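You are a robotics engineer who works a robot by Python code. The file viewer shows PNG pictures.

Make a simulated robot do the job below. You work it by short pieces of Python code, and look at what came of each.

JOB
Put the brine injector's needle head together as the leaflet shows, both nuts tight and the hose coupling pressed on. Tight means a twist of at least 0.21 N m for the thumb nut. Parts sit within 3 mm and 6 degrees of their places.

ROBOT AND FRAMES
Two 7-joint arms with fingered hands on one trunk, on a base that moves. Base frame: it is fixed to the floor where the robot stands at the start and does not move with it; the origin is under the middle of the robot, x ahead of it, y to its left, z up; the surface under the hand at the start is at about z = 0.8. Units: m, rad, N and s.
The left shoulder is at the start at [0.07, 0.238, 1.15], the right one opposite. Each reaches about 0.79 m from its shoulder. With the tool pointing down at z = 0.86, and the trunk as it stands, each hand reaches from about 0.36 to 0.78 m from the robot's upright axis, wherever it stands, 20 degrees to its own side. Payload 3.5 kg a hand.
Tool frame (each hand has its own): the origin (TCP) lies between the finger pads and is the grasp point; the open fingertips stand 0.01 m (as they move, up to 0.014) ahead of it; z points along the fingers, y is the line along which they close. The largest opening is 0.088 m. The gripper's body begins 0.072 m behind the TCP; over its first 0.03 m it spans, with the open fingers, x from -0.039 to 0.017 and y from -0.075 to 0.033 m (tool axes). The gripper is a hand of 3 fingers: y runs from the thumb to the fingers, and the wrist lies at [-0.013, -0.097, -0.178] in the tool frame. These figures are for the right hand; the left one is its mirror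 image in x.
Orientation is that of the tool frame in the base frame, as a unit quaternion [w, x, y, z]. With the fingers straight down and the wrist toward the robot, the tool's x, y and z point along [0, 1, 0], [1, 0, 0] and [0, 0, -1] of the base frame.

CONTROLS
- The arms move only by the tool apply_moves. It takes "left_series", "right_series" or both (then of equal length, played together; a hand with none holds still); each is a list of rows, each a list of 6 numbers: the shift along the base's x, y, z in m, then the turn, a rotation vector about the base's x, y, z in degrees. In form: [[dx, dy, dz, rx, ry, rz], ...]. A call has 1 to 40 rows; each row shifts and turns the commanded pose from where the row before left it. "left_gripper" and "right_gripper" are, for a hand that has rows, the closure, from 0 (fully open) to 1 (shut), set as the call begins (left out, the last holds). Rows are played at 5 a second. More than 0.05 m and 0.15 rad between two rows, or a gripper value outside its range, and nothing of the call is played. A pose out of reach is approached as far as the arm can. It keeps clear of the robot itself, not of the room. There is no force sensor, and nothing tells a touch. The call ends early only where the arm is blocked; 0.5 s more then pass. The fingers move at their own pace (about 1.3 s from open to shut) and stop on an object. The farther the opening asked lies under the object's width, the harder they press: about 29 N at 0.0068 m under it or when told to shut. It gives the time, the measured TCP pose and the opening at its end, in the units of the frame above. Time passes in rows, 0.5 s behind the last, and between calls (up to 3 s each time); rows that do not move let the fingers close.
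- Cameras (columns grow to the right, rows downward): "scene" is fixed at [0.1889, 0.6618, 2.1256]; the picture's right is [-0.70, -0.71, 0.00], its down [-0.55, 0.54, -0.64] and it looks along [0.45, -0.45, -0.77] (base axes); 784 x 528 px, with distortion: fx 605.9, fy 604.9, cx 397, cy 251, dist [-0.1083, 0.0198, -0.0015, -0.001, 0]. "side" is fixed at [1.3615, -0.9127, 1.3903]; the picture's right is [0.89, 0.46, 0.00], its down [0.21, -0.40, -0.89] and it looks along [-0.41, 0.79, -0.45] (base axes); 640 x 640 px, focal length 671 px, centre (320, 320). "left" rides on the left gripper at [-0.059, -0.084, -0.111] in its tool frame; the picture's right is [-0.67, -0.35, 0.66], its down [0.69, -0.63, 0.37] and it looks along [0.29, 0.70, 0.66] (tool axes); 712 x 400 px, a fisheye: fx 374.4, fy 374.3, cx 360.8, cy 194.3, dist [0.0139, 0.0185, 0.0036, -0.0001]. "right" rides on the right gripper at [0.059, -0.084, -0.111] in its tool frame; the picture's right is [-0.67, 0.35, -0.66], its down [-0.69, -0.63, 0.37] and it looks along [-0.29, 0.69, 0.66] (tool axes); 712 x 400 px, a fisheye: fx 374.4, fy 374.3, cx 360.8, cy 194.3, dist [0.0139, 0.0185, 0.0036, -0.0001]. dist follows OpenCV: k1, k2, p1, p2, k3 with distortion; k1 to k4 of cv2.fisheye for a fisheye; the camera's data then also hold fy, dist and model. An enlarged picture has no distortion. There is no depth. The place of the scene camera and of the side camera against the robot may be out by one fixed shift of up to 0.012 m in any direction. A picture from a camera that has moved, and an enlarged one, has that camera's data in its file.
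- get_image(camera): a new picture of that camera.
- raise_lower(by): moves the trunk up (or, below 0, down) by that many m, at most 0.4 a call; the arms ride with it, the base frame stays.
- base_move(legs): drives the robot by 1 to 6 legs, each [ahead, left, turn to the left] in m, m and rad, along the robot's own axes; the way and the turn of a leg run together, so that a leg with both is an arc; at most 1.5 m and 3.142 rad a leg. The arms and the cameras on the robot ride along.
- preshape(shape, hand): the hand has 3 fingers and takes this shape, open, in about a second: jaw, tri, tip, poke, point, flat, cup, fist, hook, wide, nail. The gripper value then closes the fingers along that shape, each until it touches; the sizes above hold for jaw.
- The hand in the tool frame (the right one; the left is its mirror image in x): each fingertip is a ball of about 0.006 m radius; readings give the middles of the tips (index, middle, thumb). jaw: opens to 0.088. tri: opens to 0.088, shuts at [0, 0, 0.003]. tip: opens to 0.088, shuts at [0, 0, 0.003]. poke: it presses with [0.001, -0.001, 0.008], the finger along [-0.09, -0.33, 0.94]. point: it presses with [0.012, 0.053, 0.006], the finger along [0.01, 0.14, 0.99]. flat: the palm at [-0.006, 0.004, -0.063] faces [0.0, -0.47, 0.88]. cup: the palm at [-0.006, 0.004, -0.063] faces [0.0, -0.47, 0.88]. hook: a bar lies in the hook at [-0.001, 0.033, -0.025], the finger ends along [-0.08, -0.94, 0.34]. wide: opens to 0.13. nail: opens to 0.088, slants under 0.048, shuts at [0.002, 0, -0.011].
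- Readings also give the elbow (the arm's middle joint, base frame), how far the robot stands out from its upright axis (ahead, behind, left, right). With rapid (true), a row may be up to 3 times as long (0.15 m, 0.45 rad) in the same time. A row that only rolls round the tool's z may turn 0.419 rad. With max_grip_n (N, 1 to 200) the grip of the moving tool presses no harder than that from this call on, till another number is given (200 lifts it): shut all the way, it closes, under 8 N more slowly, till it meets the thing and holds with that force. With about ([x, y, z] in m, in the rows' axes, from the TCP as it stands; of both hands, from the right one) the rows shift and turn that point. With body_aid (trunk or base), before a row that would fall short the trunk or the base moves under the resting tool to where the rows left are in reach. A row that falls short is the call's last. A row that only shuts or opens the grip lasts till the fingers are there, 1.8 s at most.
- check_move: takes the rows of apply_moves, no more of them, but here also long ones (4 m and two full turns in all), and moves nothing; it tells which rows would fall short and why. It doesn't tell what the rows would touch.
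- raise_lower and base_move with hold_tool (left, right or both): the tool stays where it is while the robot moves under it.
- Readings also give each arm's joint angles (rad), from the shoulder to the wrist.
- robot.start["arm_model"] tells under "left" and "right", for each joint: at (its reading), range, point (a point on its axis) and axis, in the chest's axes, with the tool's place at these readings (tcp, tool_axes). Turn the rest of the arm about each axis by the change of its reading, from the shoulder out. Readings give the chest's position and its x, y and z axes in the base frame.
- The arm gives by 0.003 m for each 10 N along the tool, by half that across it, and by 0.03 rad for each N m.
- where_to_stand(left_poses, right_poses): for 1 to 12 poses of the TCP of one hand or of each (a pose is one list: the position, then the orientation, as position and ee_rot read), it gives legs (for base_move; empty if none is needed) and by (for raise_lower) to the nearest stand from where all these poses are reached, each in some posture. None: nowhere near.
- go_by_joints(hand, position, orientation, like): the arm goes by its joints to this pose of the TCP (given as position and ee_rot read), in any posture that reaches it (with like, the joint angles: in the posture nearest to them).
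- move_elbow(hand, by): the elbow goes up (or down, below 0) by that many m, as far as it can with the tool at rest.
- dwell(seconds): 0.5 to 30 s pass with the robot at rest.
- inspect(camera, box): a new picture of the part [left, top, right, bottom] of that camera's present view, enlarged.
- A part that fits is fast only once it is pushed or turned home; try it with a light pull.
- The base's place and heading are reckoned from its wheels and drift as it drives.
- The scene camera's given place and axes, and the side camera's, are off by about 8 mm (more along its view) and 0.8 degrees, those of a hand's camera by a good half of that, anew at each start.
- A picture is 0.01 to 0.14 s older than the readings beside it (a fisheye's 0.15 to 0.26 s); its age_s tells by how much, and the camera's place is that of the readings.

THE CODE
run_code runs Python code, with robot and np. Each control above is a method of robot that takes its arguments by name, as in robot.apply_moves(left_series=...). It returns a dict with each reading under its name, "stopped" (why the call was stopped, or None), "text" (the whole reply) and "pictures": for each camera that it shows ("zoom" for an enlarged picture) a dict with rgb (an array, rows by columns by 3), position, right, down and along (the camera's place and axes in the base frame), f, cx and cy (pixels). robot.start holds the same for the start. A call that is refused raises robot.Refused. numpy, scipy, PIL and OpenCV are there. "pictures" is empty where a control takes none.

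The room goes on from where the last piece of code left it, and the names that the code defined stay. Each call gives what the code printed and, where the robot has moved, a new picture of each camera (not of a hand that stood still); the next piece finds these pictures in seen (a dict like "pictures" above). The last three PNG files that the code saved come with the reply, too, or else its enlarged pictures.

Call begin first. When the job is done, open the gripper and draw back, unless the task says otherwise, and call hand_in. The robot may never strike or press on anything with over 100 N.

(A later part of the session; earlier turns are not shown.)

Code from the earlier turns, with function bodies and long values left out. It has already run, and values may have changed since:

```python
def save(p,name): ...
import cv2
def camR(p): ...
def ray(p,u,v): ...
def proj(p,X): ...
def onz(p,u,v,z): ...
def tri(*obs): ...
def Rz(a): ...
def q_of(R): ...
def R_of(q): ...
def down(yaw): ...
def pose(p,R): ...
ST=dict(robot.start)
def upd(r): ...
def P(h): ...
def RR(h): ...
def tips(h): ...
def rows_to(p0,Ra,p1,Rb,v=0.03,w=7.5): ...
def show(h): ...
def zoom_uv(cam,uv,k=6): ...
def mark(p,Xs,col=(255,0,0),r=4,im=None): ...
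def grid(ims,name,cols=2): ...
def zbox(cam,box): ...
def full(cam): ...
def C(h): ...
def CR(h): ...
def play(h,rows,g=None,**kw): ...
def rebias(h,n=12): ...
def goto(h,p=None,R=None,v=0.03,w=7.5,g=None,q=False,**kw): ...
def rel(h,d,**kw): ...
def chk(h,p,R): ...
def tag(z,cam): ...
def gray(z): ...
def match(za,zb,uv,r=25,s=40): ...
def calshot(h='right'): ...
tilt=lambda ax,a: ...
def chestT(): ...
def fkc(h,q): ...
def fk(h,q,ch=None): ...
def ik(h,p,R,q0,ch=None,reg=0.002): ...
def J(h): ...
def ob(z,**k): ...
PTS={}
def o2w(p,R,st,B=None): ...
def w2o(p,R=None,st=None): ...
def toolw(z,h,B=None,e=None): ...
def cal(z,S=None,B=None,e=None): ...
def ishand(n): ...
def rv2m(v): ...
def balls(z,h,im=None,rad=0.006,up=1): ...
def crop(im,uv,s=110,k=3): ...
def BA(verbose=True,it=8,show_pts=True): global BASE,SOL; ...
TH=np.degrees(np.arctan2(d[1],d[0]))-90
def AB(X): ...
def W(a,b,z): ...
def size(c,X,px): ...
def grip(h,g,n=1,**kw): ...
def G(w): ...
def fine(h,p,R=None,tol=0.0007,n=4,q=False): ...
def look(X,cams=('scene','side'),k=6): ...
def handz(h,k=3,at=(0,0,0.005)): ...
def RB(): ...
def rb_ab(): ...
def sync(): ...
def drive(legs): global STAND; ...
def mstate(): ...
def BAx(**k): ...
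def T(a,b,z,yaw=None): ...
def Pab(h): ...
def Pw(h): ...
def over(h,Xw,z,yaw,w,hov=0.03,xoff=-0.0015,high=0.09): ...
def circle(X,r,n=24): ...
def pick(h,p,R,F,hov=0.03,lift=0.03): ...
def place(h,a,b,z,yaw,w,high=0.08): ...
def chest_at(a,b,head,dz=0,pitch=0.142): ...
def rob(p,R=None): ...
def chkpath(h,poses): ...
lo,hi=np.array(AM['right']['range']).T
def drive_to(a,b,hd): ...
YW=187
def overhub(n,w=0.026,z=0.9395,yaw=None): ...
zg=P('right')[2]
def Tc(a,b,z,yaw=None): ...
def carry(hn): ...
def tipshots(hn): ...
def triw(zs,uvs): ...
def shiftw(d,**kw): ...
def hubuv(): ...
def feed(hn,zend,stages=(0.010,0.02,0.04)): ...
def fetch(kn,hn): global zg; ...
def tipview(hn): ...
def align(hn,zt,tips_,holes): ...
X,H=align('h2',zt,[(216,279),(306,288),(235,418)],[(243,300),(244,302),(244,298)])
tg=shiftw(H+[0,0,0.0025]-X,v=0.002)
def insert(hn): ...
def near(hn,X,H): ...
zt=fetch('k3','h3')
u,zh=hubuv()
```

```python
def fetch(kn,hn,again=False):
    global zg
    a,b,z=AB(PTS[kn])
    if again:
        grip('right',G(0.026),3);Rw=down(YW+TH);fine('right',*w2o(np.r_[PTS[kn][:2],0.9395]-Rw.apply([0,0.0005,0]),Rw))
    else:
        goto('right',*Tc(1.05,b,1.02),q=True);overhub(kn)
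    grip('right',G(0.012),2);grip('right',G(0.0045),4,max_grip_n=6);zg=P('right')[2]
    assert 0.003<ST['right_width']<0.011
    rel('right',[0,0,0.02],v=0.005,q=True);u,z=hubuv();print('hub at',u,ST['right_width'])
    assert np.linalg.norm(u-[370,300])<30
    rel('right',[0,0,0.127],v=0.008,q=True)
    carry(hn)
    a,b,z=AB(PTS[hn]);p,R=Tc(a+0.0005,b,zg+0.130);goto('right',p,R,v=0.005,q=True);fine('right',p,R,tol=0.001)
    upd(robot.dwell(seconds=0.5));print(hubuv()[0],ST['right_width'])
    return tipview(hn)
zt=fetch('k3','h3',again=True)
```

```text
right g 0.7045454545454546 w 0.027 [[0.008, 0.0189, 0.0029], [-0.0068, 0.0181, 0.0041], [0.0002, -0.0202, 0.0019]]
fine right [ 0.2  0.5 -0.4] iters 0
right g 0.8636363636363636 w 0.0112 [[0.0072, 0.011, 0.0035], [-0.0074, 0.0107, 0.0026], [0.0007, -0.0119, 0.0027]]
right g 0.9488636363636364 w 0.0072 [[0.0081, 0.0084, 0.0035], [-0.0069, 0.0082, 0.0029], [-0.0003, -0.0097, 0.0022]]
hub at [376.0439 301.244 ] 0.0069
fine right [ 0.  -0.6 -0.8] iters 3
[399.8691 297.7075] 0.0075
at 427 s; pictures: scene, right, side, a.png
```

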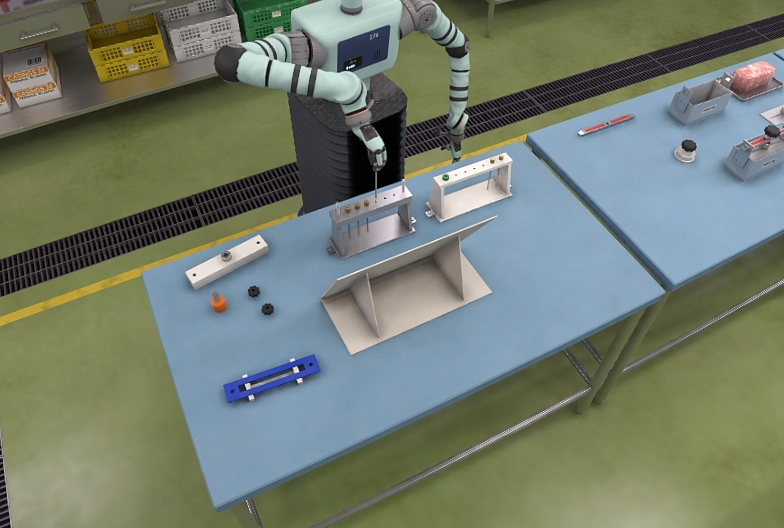

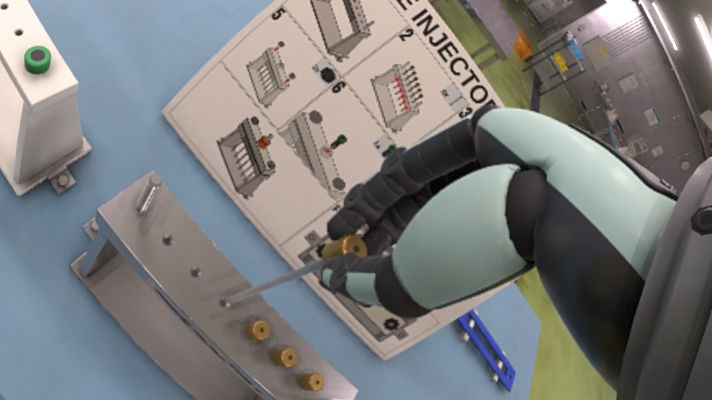

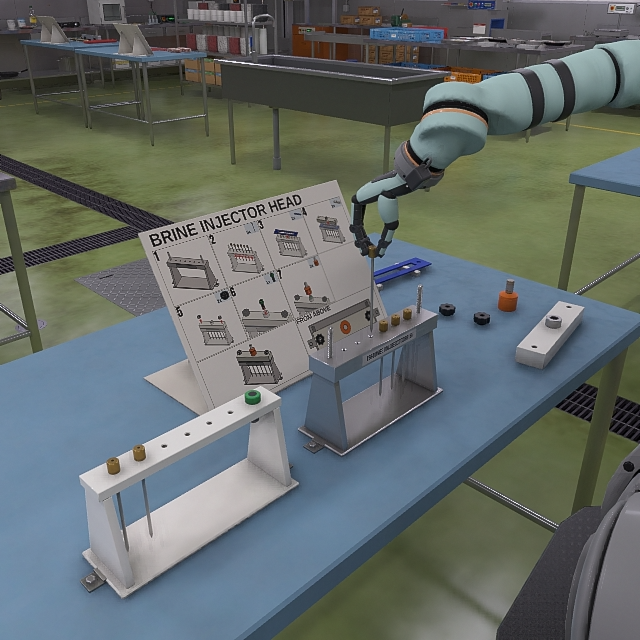

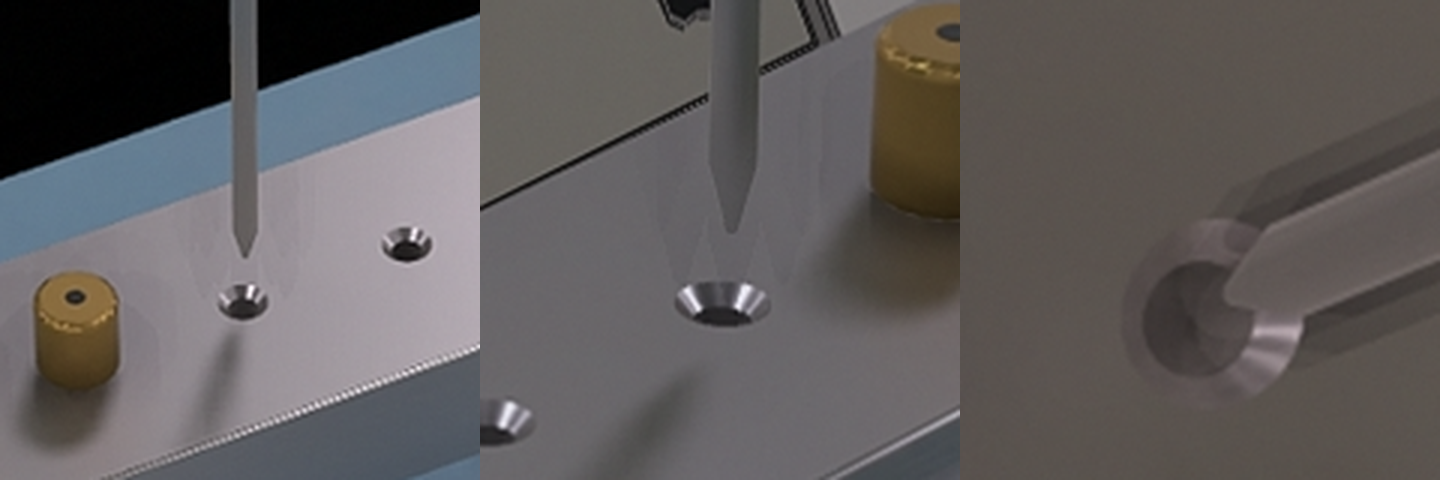

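```python
X,H=align('h3',zt,[(245,259),(252,233),(267,294)],[(243,302),(242,303),(252,313)])
zt=near('h3',X,H)
```

```text
tip-hole mm [ 1.7508 -1.3161  7.268 ] [0.0001, 0.0001, 0.0002] hole-model [0.0047 0.3352 0.054 ]
reading off [-0.1 -0.8  0.2]
at 428 s; pictures: scene, right, side, a.png
```

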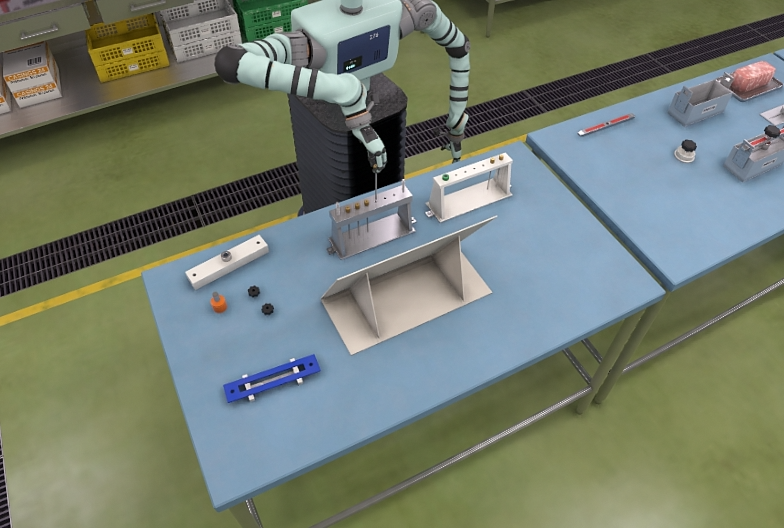

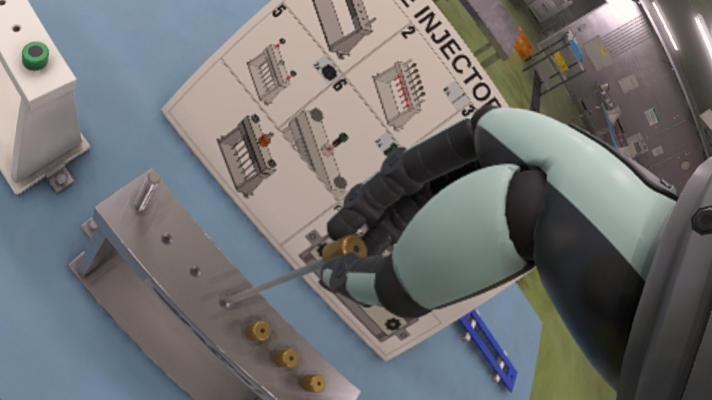

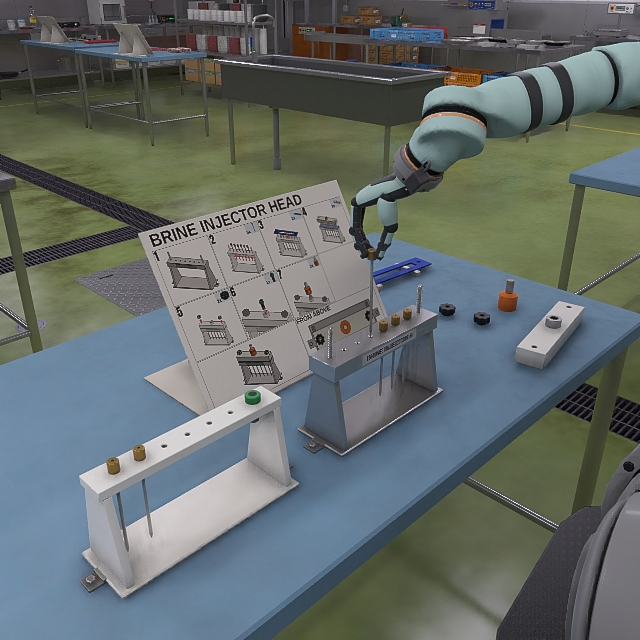

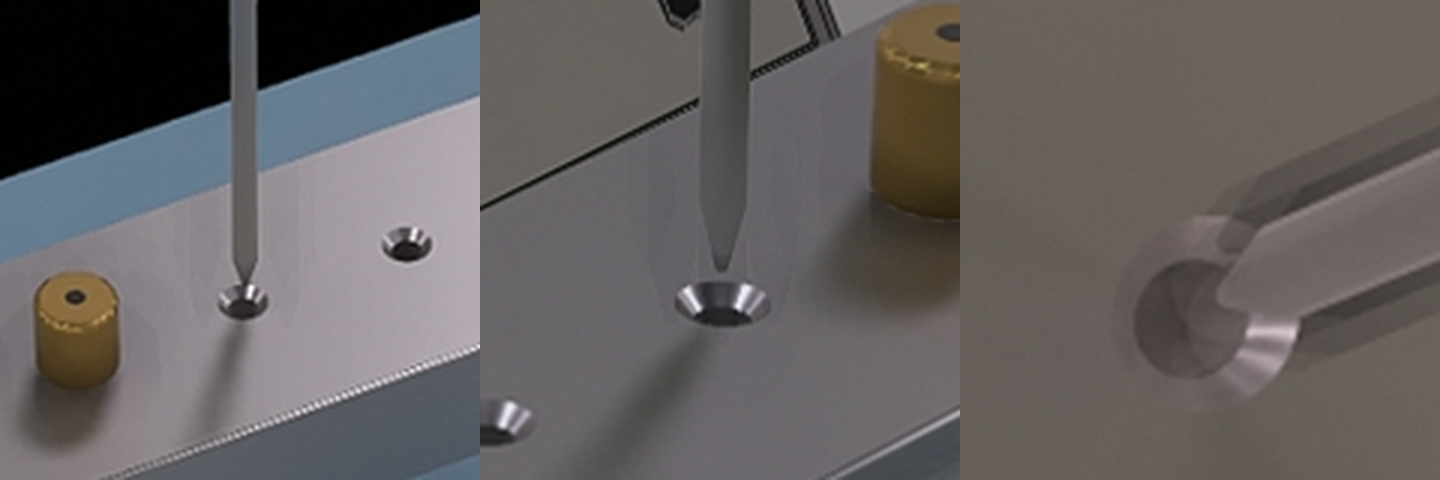

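```python
def hubuv():
    z=handz('right',4);im=np.asarray(z['rgb']).astype('uint8');hsv=cv2.cvtColor(im,cv2.COLOR_RGB2HSV)
    m=((hsv[...,0]>10)&(hsv[...,0]<28)&(hsv[...,1]>115)&(hsv[...,2]>25)).astype('uint8')
    m[:170]=0;m[:,:240]=0;m[420:]=0;m=cv2.morphologyEx(m,cv2.MORPH_CLOSE,np.ones((9,9),'uint8'))
    n,lab,st,cen=cv2.connectedComponentsWithStats(m);i=1+st[1:,4].argmax();return cen[i],z
insert('h3')
zt=fetch('k4','h4')
```

```text
z 1.0598 hub px [-0.1 -0. ] xy [-1.9  0.4]
z 1.0546 hub px [-0.  0.] xy [-1.5  1. ]
z 1.0492 hub px [-0. -0.] xy [-1.1  0.2]
z 1.0339 hub px [-0.  -1.3] xy [-0.8  0.6]
z 0.9990 hub px [-0.1 -1.5] xy [-0.1 -1. ]
z 0.9592 hub px [-2.  -1.3] xy [-0.2  0.6]
z 0.9522 hub px [-2.5 -0.7] xy [0.9 0.6]
right g 0.7045454545454546 w 0.0249 [[0.008, 0.0189, 0.0027], [-0.0082, 0.019, 0.0031], [0.0003, -0.0193, 0.0026]]
fine right [ 0.6 -0.1 -0.9] iters 3
right g 0.8636363636363636 w 0.0123 [[0.0062, 0.012, 0.0035], [-0.0081, 0.0125, 0.0031], [0.0001, -0.0112, 0.0024]]
right g 0.9488636363636364 w 0.0123 [[0.0074, 0.0099, 0.003], [-0.0068, 0.0104, 0.0024], [0.0001, -0.0095, 0.0016]]
Traceback (most recent call last):
  File "code58", line 8, in <module>
    zt=fetch('k4','h4')
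  File "code56", line 10, in fetch
    assert 0.003<ST['right_width']<0.011
           ^^^^^^^^^^^^^^^^^^^^^^^^^^^^^
AssertionError
at 452 s; pictures: scene, right, side, b.png
```

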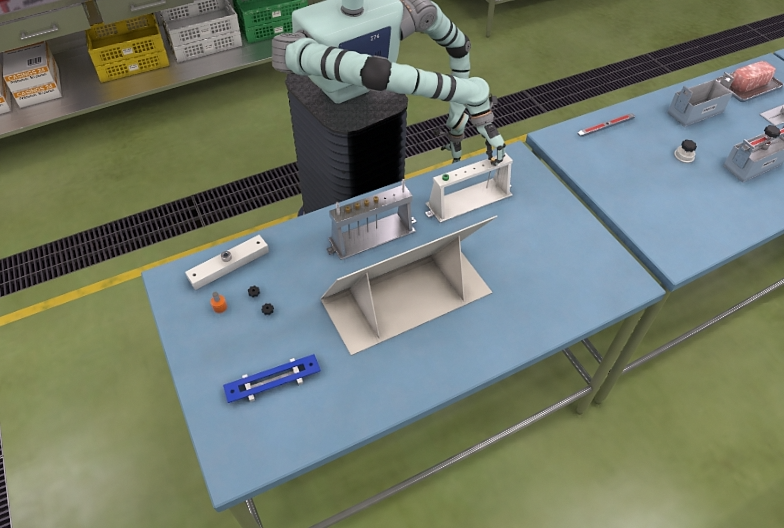

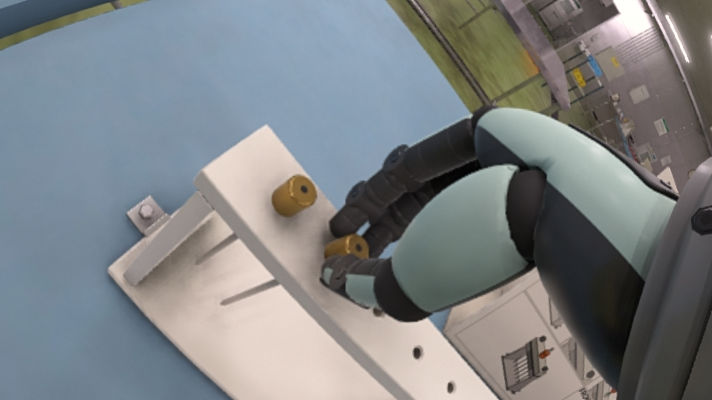

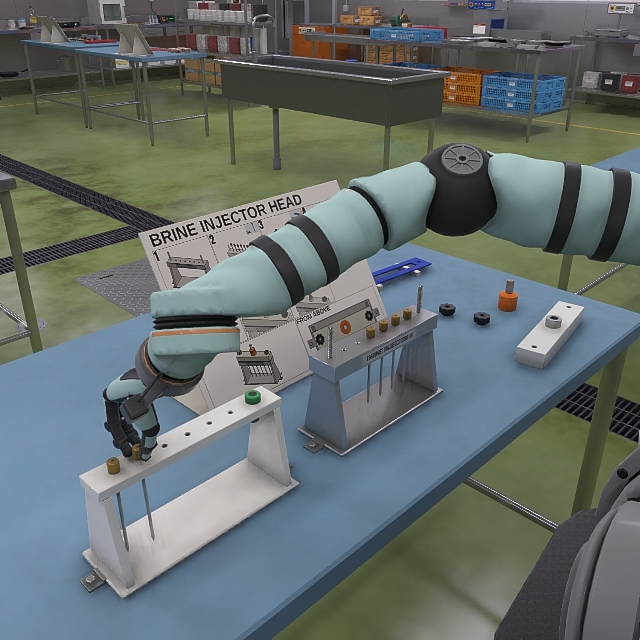

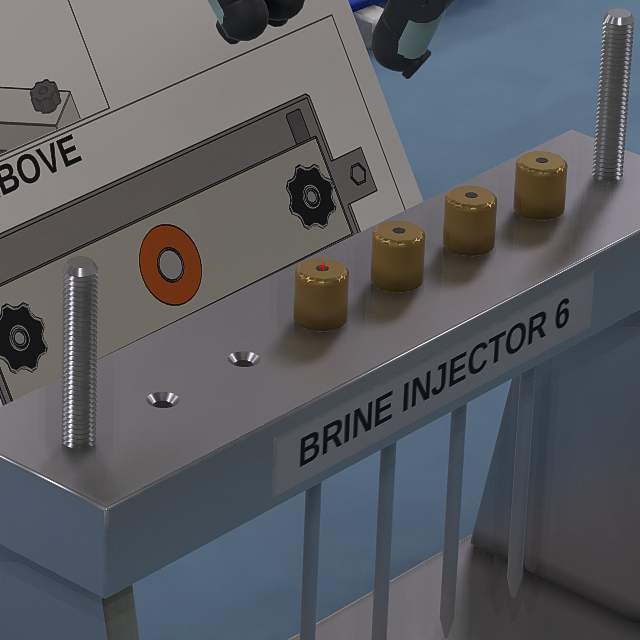

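```python
for i in range(2):
    upd(robot.dwell(seconds=1.0));print(ST['right_width'],ST['right_fingertips'])
u,zh=hubuv();print(u);grid([zh,look(PTS['k4'],('side',))[0]],'a.png')
```

```text
0.0123 [[0.0074, 0.0099, 0.003], [-0.0068, 0.0104, 0.0024], [0.0001, -0.0095, 0.0016]]
0.0114 [[0.0074, 0.0099, 0.003], [-0.0074, 0.0098, 0.0024], [0.0013, -0.0091, 0.0022]]
[391.8678 297.6836]
at 454 s; pictures: scene, side, a.png
```

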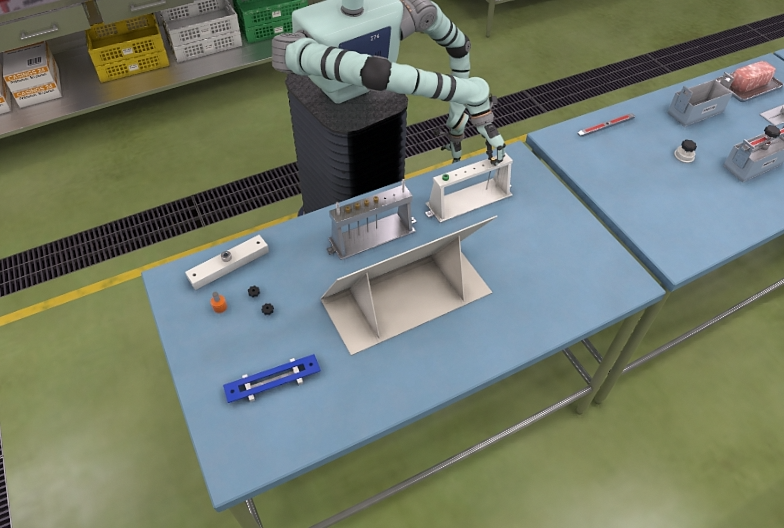

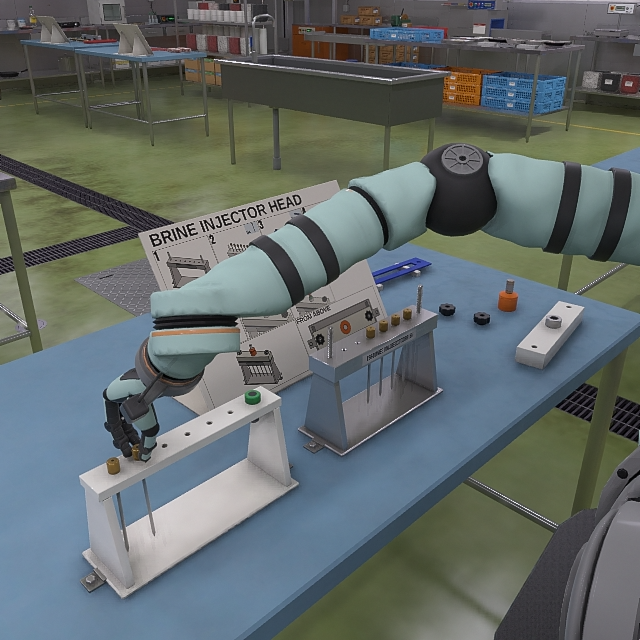

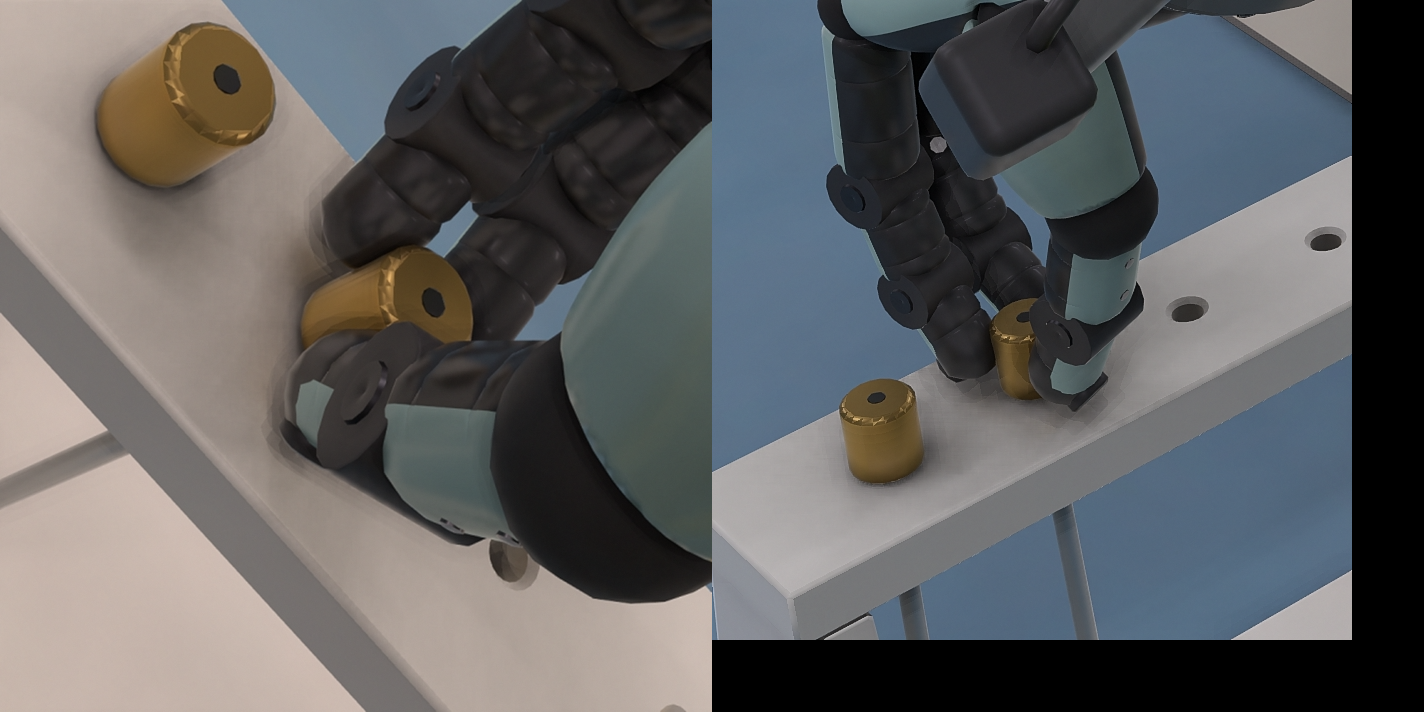

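```python
def regrip(kn):
    grip('right',G(0.026),3);Rw=down(YW+TH);fine('right',*w2o(np.r_[PTS[kn][:2],0.9395]-Rw.apply([0,0.0,0]),Rw))
def fetch(kn,hn,again=False):
    global zg
    a,b,z=AB(PTS[kn])
    if again: regrip(kn)
    else:
        goto('right',*Tc(1.05,b,1.02),q=True);overhub(kn)
    for t in range(3):
        grip('right',G(0.0045),6,max_grip_n=6);zg=P('right')[2]
        if 0.004<ST['right_width']<0.0095: break
        regrip(kn)
    else: raise RuntimeError('no good grip')
    rel('right',[0,0,0.02],v=0.005,q=True);u,z=hubuv();print('hub at',u,ST['right_width'])
    assert np.linalg.norm(u-[380,300])<30
    rel('right',[0,0,0.127],v=0.008,q=True)
    carry(hn)
    a,b,z=AB(PTS[hn]);p,R=Tc(a+0.0005,b,zg+0.130);goto('right',p,R,v=0.005,q=True);fine('right',p,R,tol=0.001)
    upd(robot.dwell(seconds=0.5));print(hubuv()[0],ST['right_width'])
    return tipview(hn)
zt=fetch('k4','h4',again=True)
```

```text
right g 0.7045454545454546 w 0.0277 [[0.0083, 0.0182, 0.0025], [-0.0069, 0.0196, 0.003], [-0.0001, -0.0186, 0.0027]]
fine right [-0.   0.8 -0.2] iters 3
right g 0.9488636363636364 w 0.0087 [[0.0068, 0.0087, 0.0032], [-0.0072, 0.0087, 0.0035], [0.0001, -0.0106, 0.0015]]
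hub at [383.353  302.7997] 0.0087
fine right [-0.5 -1.  -0.4] iters 1
[390.0828 296.2414] 0.0083
at 474 s; pictures: scene, right, side, a.png
```

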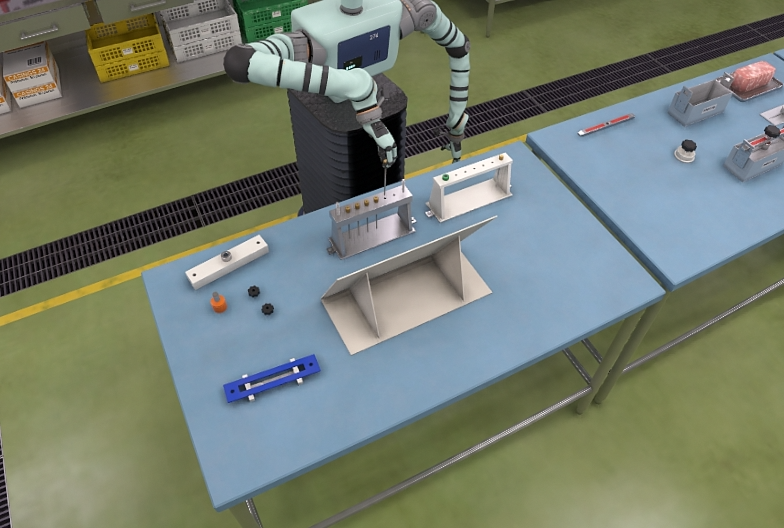

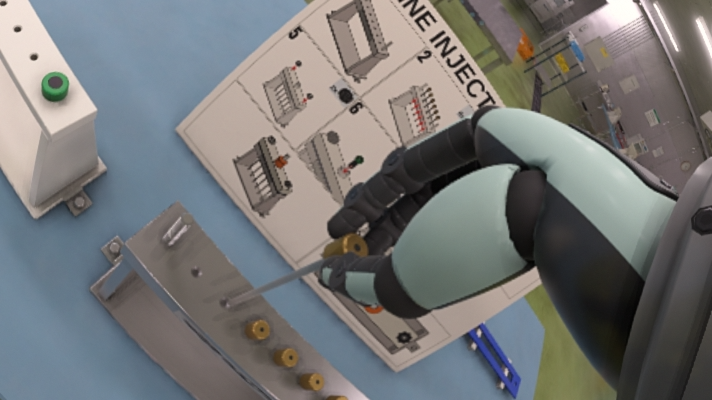

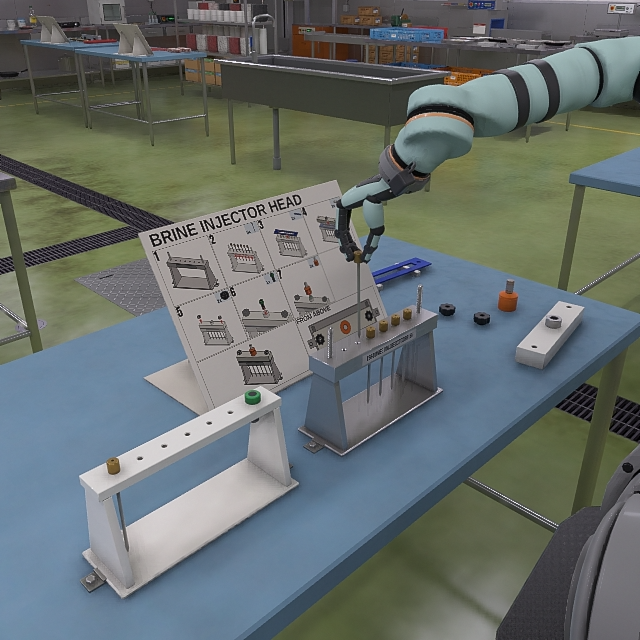

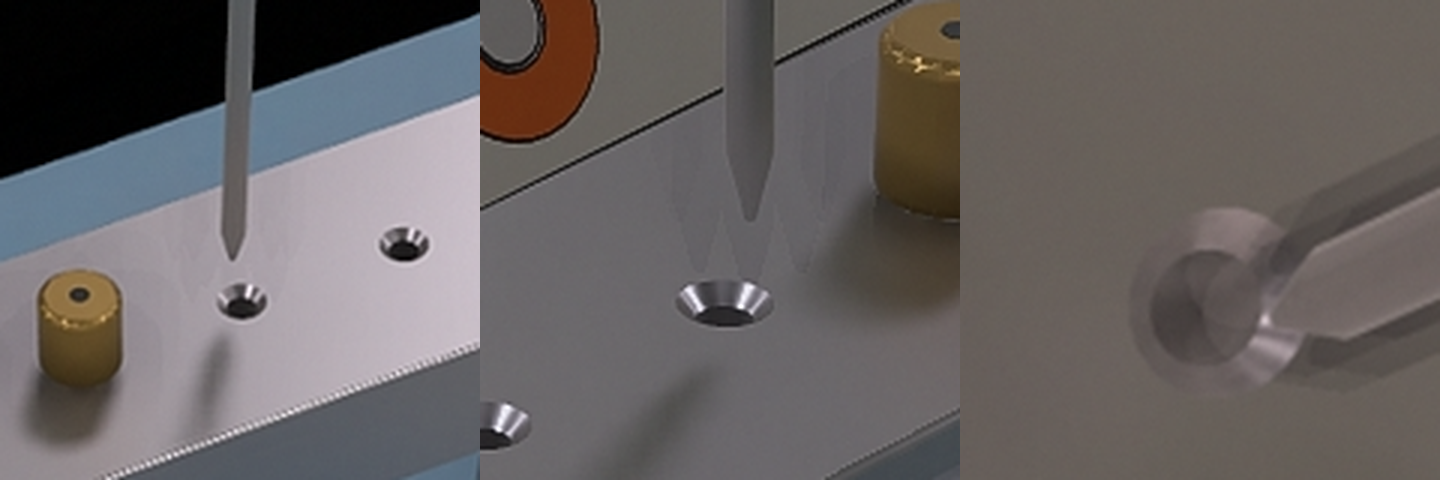

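```python
X,H=align('h4',zt,[(233,261),(271,221),(311,318)],[(242,301),(245,303),(260,301)])
zt=near('h4',X,H)
```

```text
tip-hole mm [1.7712 0.6876 7.5375] [0.0001, 0.0002, 0.0002] hole-model [-0.1494  0.366   0.1917]
reading off [ 0.5 -0.4  0.6]
at 475 s; pictures: scene, right, side, a.png
```

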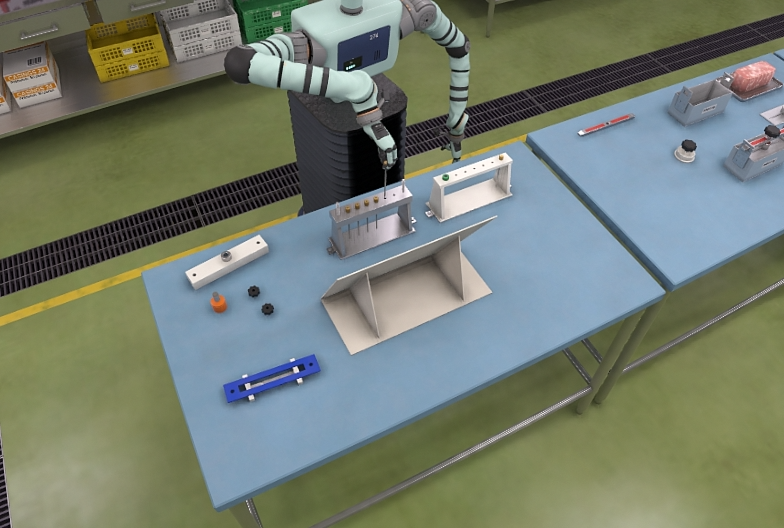

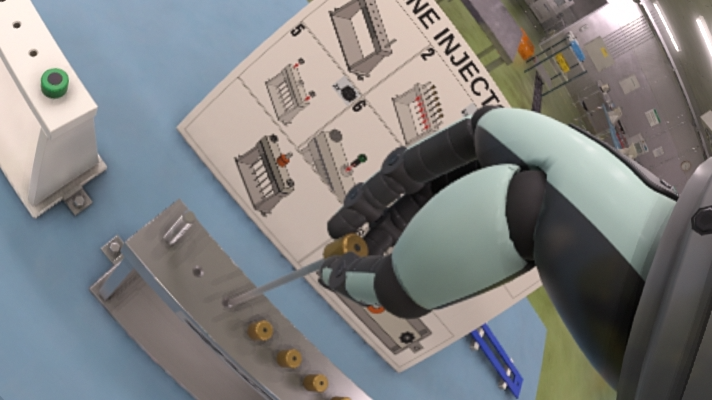

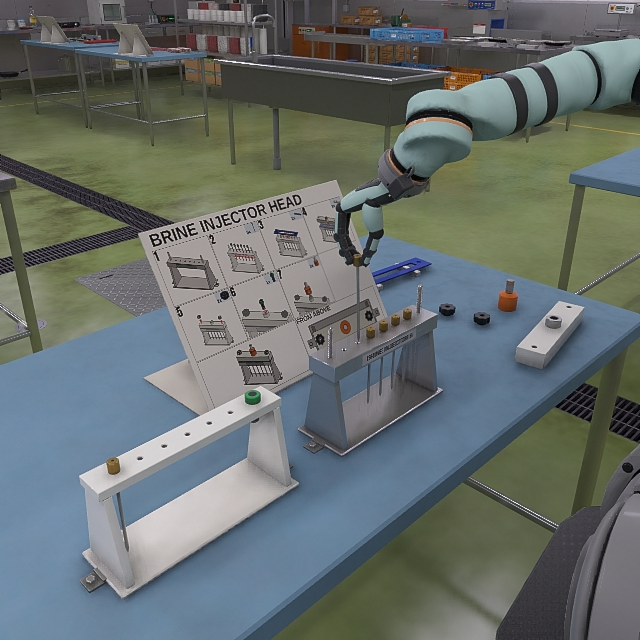

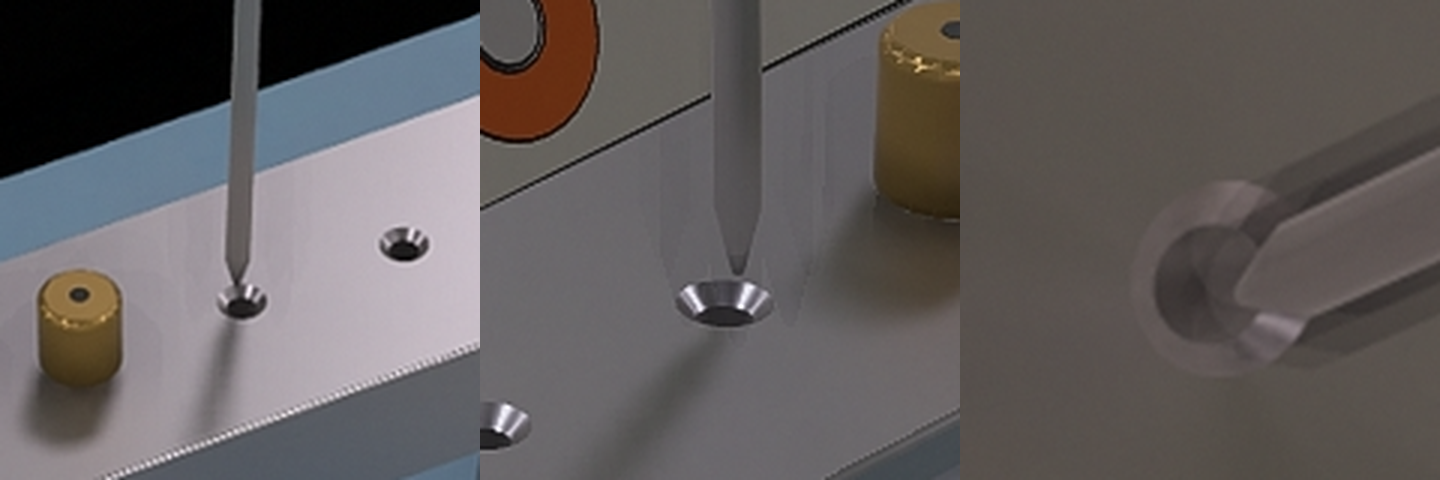

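```python
u0,_=hubuv();shiftw(W(-0.0008,-0.0003,-0.004),v=0.003);u,_=hubuv();print(u-u0);assert np.linalg.norm(u-u0)<10
insert('h4')
zt=fetch('k5','h5')
```

```text
[-0.3676 -0.0589]
z 1.0545 hub px [-1.5  5. ] xy [-1.1 -0.9]
z 1.0512 hub px [-4.5 10.8] xy [-2.1 -1. ]
z 1.0455 hub px [-5.2  4.9] xy [-1.6 -0.2]
z 1.0311 hub px [-2.2  5.9] xy [-1.8 -1.2]
z 0.9977 hub px [-3.   7.9] xy [-0.7  0.2]
z 0.9546 hub px [-4.7  8.2] xy [ 1.8 -1.2]
z 0.9534 hub px [-1.4  8.5] xy [-0.2 -0.1]
right g 0.7045454545454546 w 0.026 [[0.0062, 0.0183, 0.0034], [-0.0071, 0.0159, 0.0023], [0.0011, -0.017, 0.0018]]
fine right [ 0.5 -0.6 -0.2] iters 3
right g 0.9488636363636364 w 0.0074 [[0.0069, 0.0085, 0.003], [-0.0071, 0.0089, 0.0031], [-0.0002, -0.0097, 0.0022]]
hub at [384.3673 306.0474] 0.0077
fine right [-1.5 -1.   1.7] iters 3
[385.8244 307.6619] 0.0075
at 516 s; pictures: scene, right, side, b.png, a.png
```

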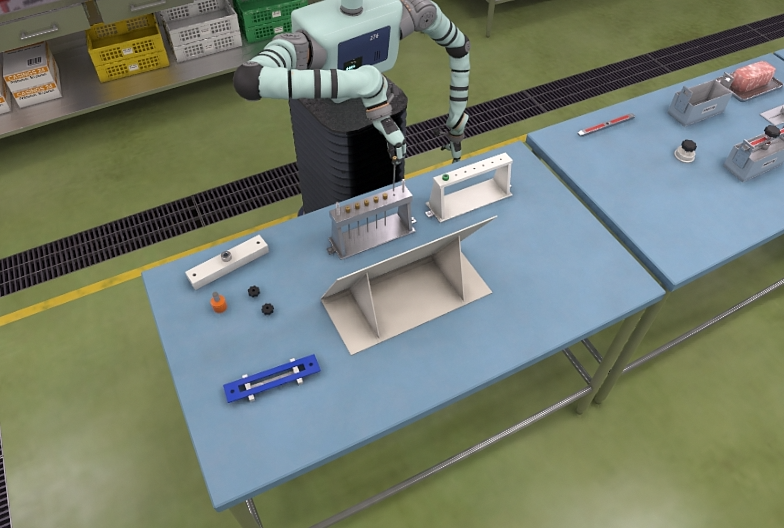

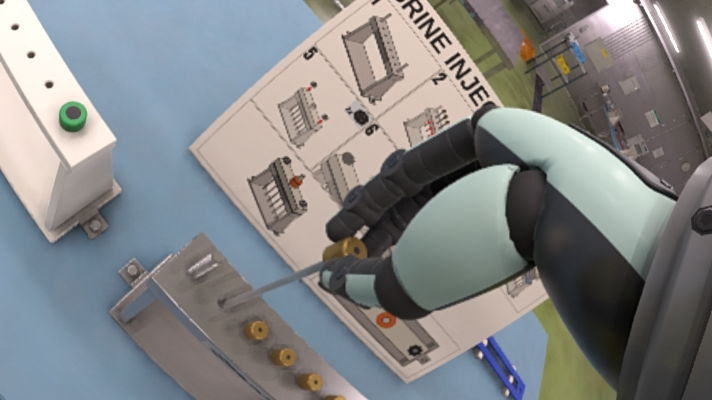

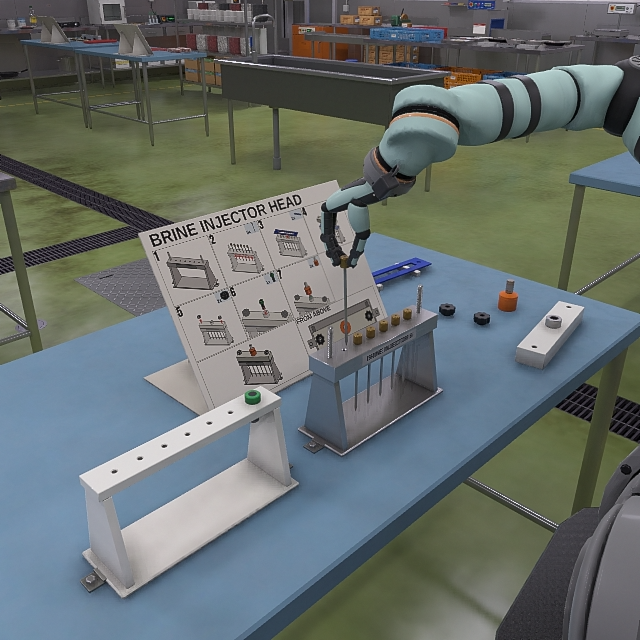

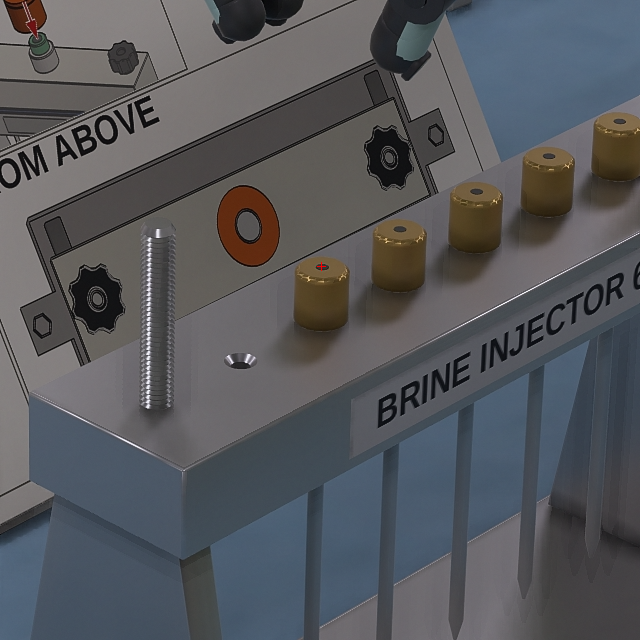

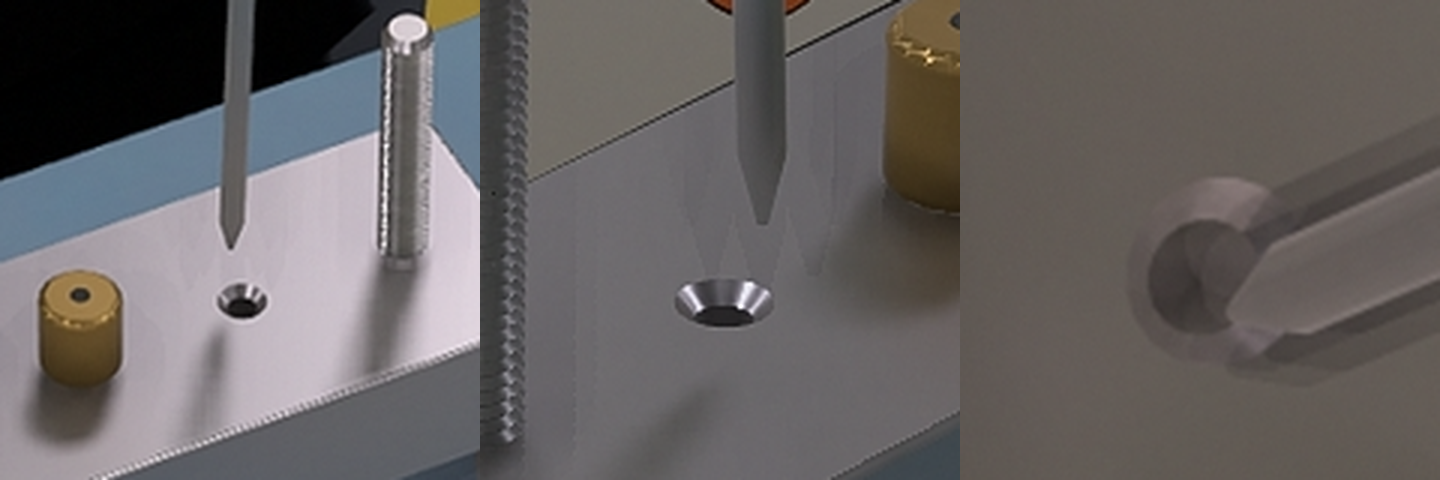

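```python
X,H=align('h5',zt,[(231,249),(283,224),(269,313)],[(242,301),(244,302),(256,271)])
zt=near('h5',X,H)
```

```text
tip-hole mm [3.7221 0.1381 8.1123] [0.0004, 0.0005, 0.0008] hole-model [-0.4042 -0.016   0.2792]
reading off [ 0.7  1.4 -1.4]
at 517 s; pictures: scene, right, side, a.png
```

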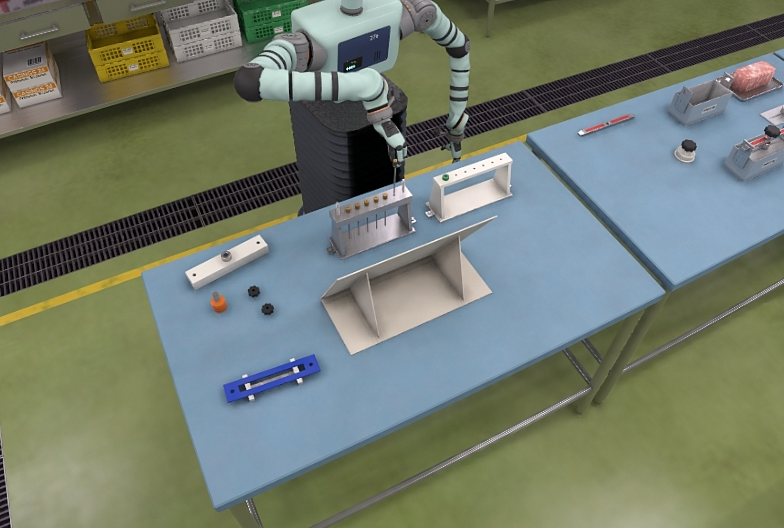

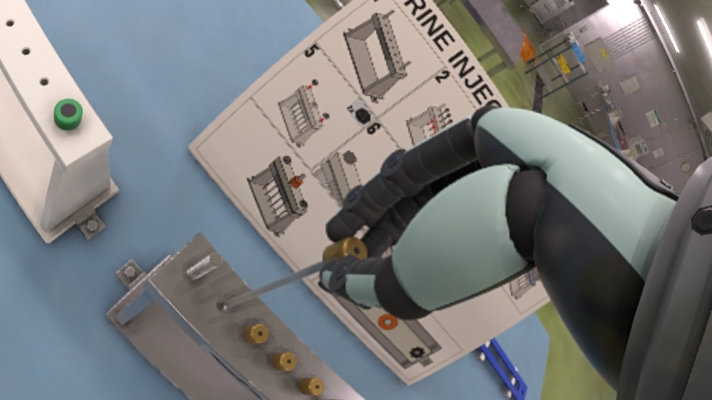

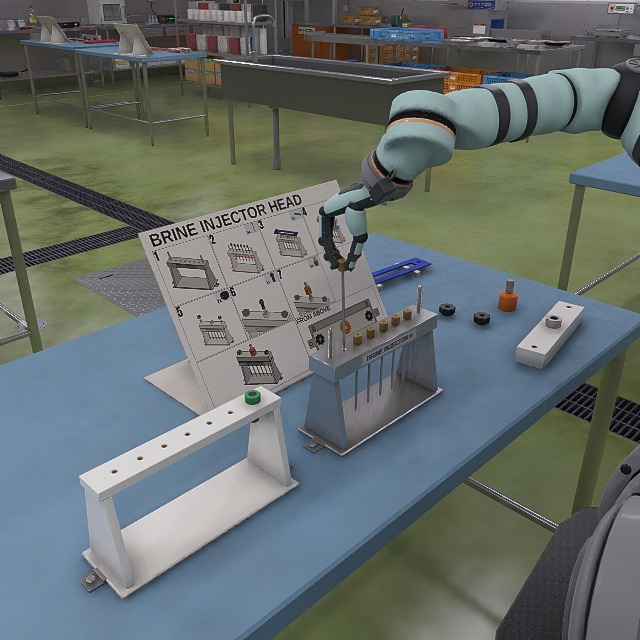

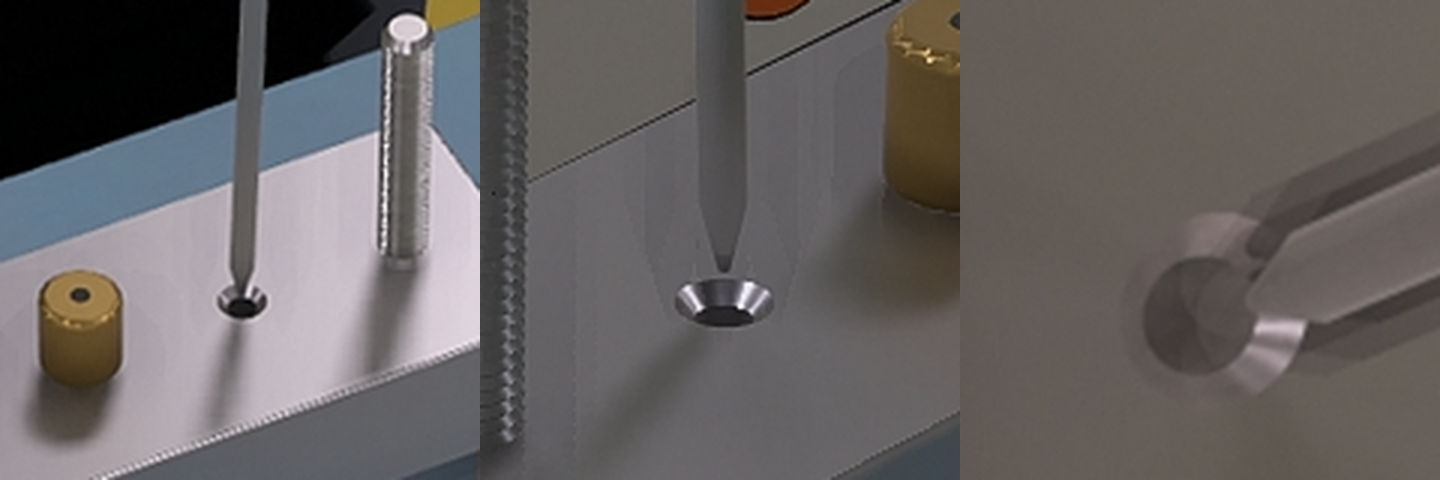

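```python
insert('h5')
goto('right',*Tc(1.10,0.25,1.06));show('right')
zs=look(W(1.04,0.21,0.91),k=4)
grid([mark(cal(z),[PTS['h%d'%i]+[0,0,0.0142] for i in range(6)],r=3) for z in zs],'a.png')
gc=(PTS['gL']+PTS['gR'])/2;d=AB(PTS['gL']-PTS['gR']);gy=180+np.degrees(np.arctan2(-d[0],d[1]));print(AB(gc),gy)
for (a,b,hd,dz) in[(1.51,0.40,180,0),(1.51,0.40,180,-0.1),(1.51,0.45,180,-0.15),(1.53,0.55,170,-0.1),(1.3,1.05,225,0),(1.42,0.98,212,0),(1.12,1.17,265,0)]:
    ch=chest_at(a,b,hd,dz);q,e=ik('right',np.r_[gc[:2],0.82],down(gy+TH),np.array([1.8,0.5,-1.8,1.2,-2.2,1.0,-2.0]),ch)
    print(a,b,hd,dz,np.round(q,2),'err %.4f'%e,'margin %.2f'%np.minimum(q-lo,hi-q).min())
```

```text
z 1.0588 hub px [-0.1  0.1] xy [-4.  1.]
z 1.0554 hub px [-0.2  0.3] xy [-3.6  0.2]
z 1.0489 hub px [-0.2  0.2] xy [-4.3  0.6]
z 1.0347 hub px [-0.3  0.3] xy [-0.3  0.4]
z 0.9995 hub px [-0.3  0.7] xy [-0.9 -0.7]
z 0.9597 hub px [-4.   1.6] xy [ 0.6 -0.1]
z 0.9528 hub px [-6.3  3.3] xy [0.8 0.6]
right g 0.7045454545454546 w 0.0273 [[0.0073, 0.0194, 0.0031], [-0.0082, 0.0192, 0.0021], [0.0001, -0.02, 0.0023]]
right at [ 1.1911 -0.1056  1.0578] err mm [ 0.4 -0.8 -2.2] deg [-0.09 -0.07  0.  ] w 0.0273
right p [ 1.1911 -0.1056  1.0578] z [ 0.0013 -0.0015 -1.    ] yaw 170.8 w 0.0273 j [1.778, 1.684, -1.443, 2.272, -2.21, 1.344, -2.398] t 531.0
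[0.7255 0.6318 0.8172] 175.70514377460077
1.51 0.4 180 0 [ 1.45  0.37 -1.65  0.23 -1.63  0.67 -2.97] err 0.0413 margin 0.03
1.51 0.4 180 -0.1 [ 1.63  0.48 -1.75  0.36 -1.59  0.83 -2.97] err 0.0264 margin 0.03
1.51 0.45 180 -0.15 [ 1.72  0.4  -1.77  0.31 -1.6   0.95 -2.97] err 0.0239 margin 0.03
1.53 0.55 170 -0.1 [ 1.71  0.02 -1.65  0.2  -1.81  0.81 -2.76] err 0.0946 margin 0.16
1.3 1.05 225 0 [ 1.55  0.05 -1.78  0.2  -2.22  1.32 -1.97] err 0.0175 margin 0.16
1.42 0.98 212 0 [ 1.54  0.06 -1.64  0.2  -2.28  1.08 -2.07] err 0.0703 margin 0.16
1.12 1.17 265 0 [ 1.65  0.82 -2.05  1.24 -2.18  1.57 -1.21] err 0.0000 margin 0.52
at 531 s; pictures: scene, right, side, b.png, a.png
```

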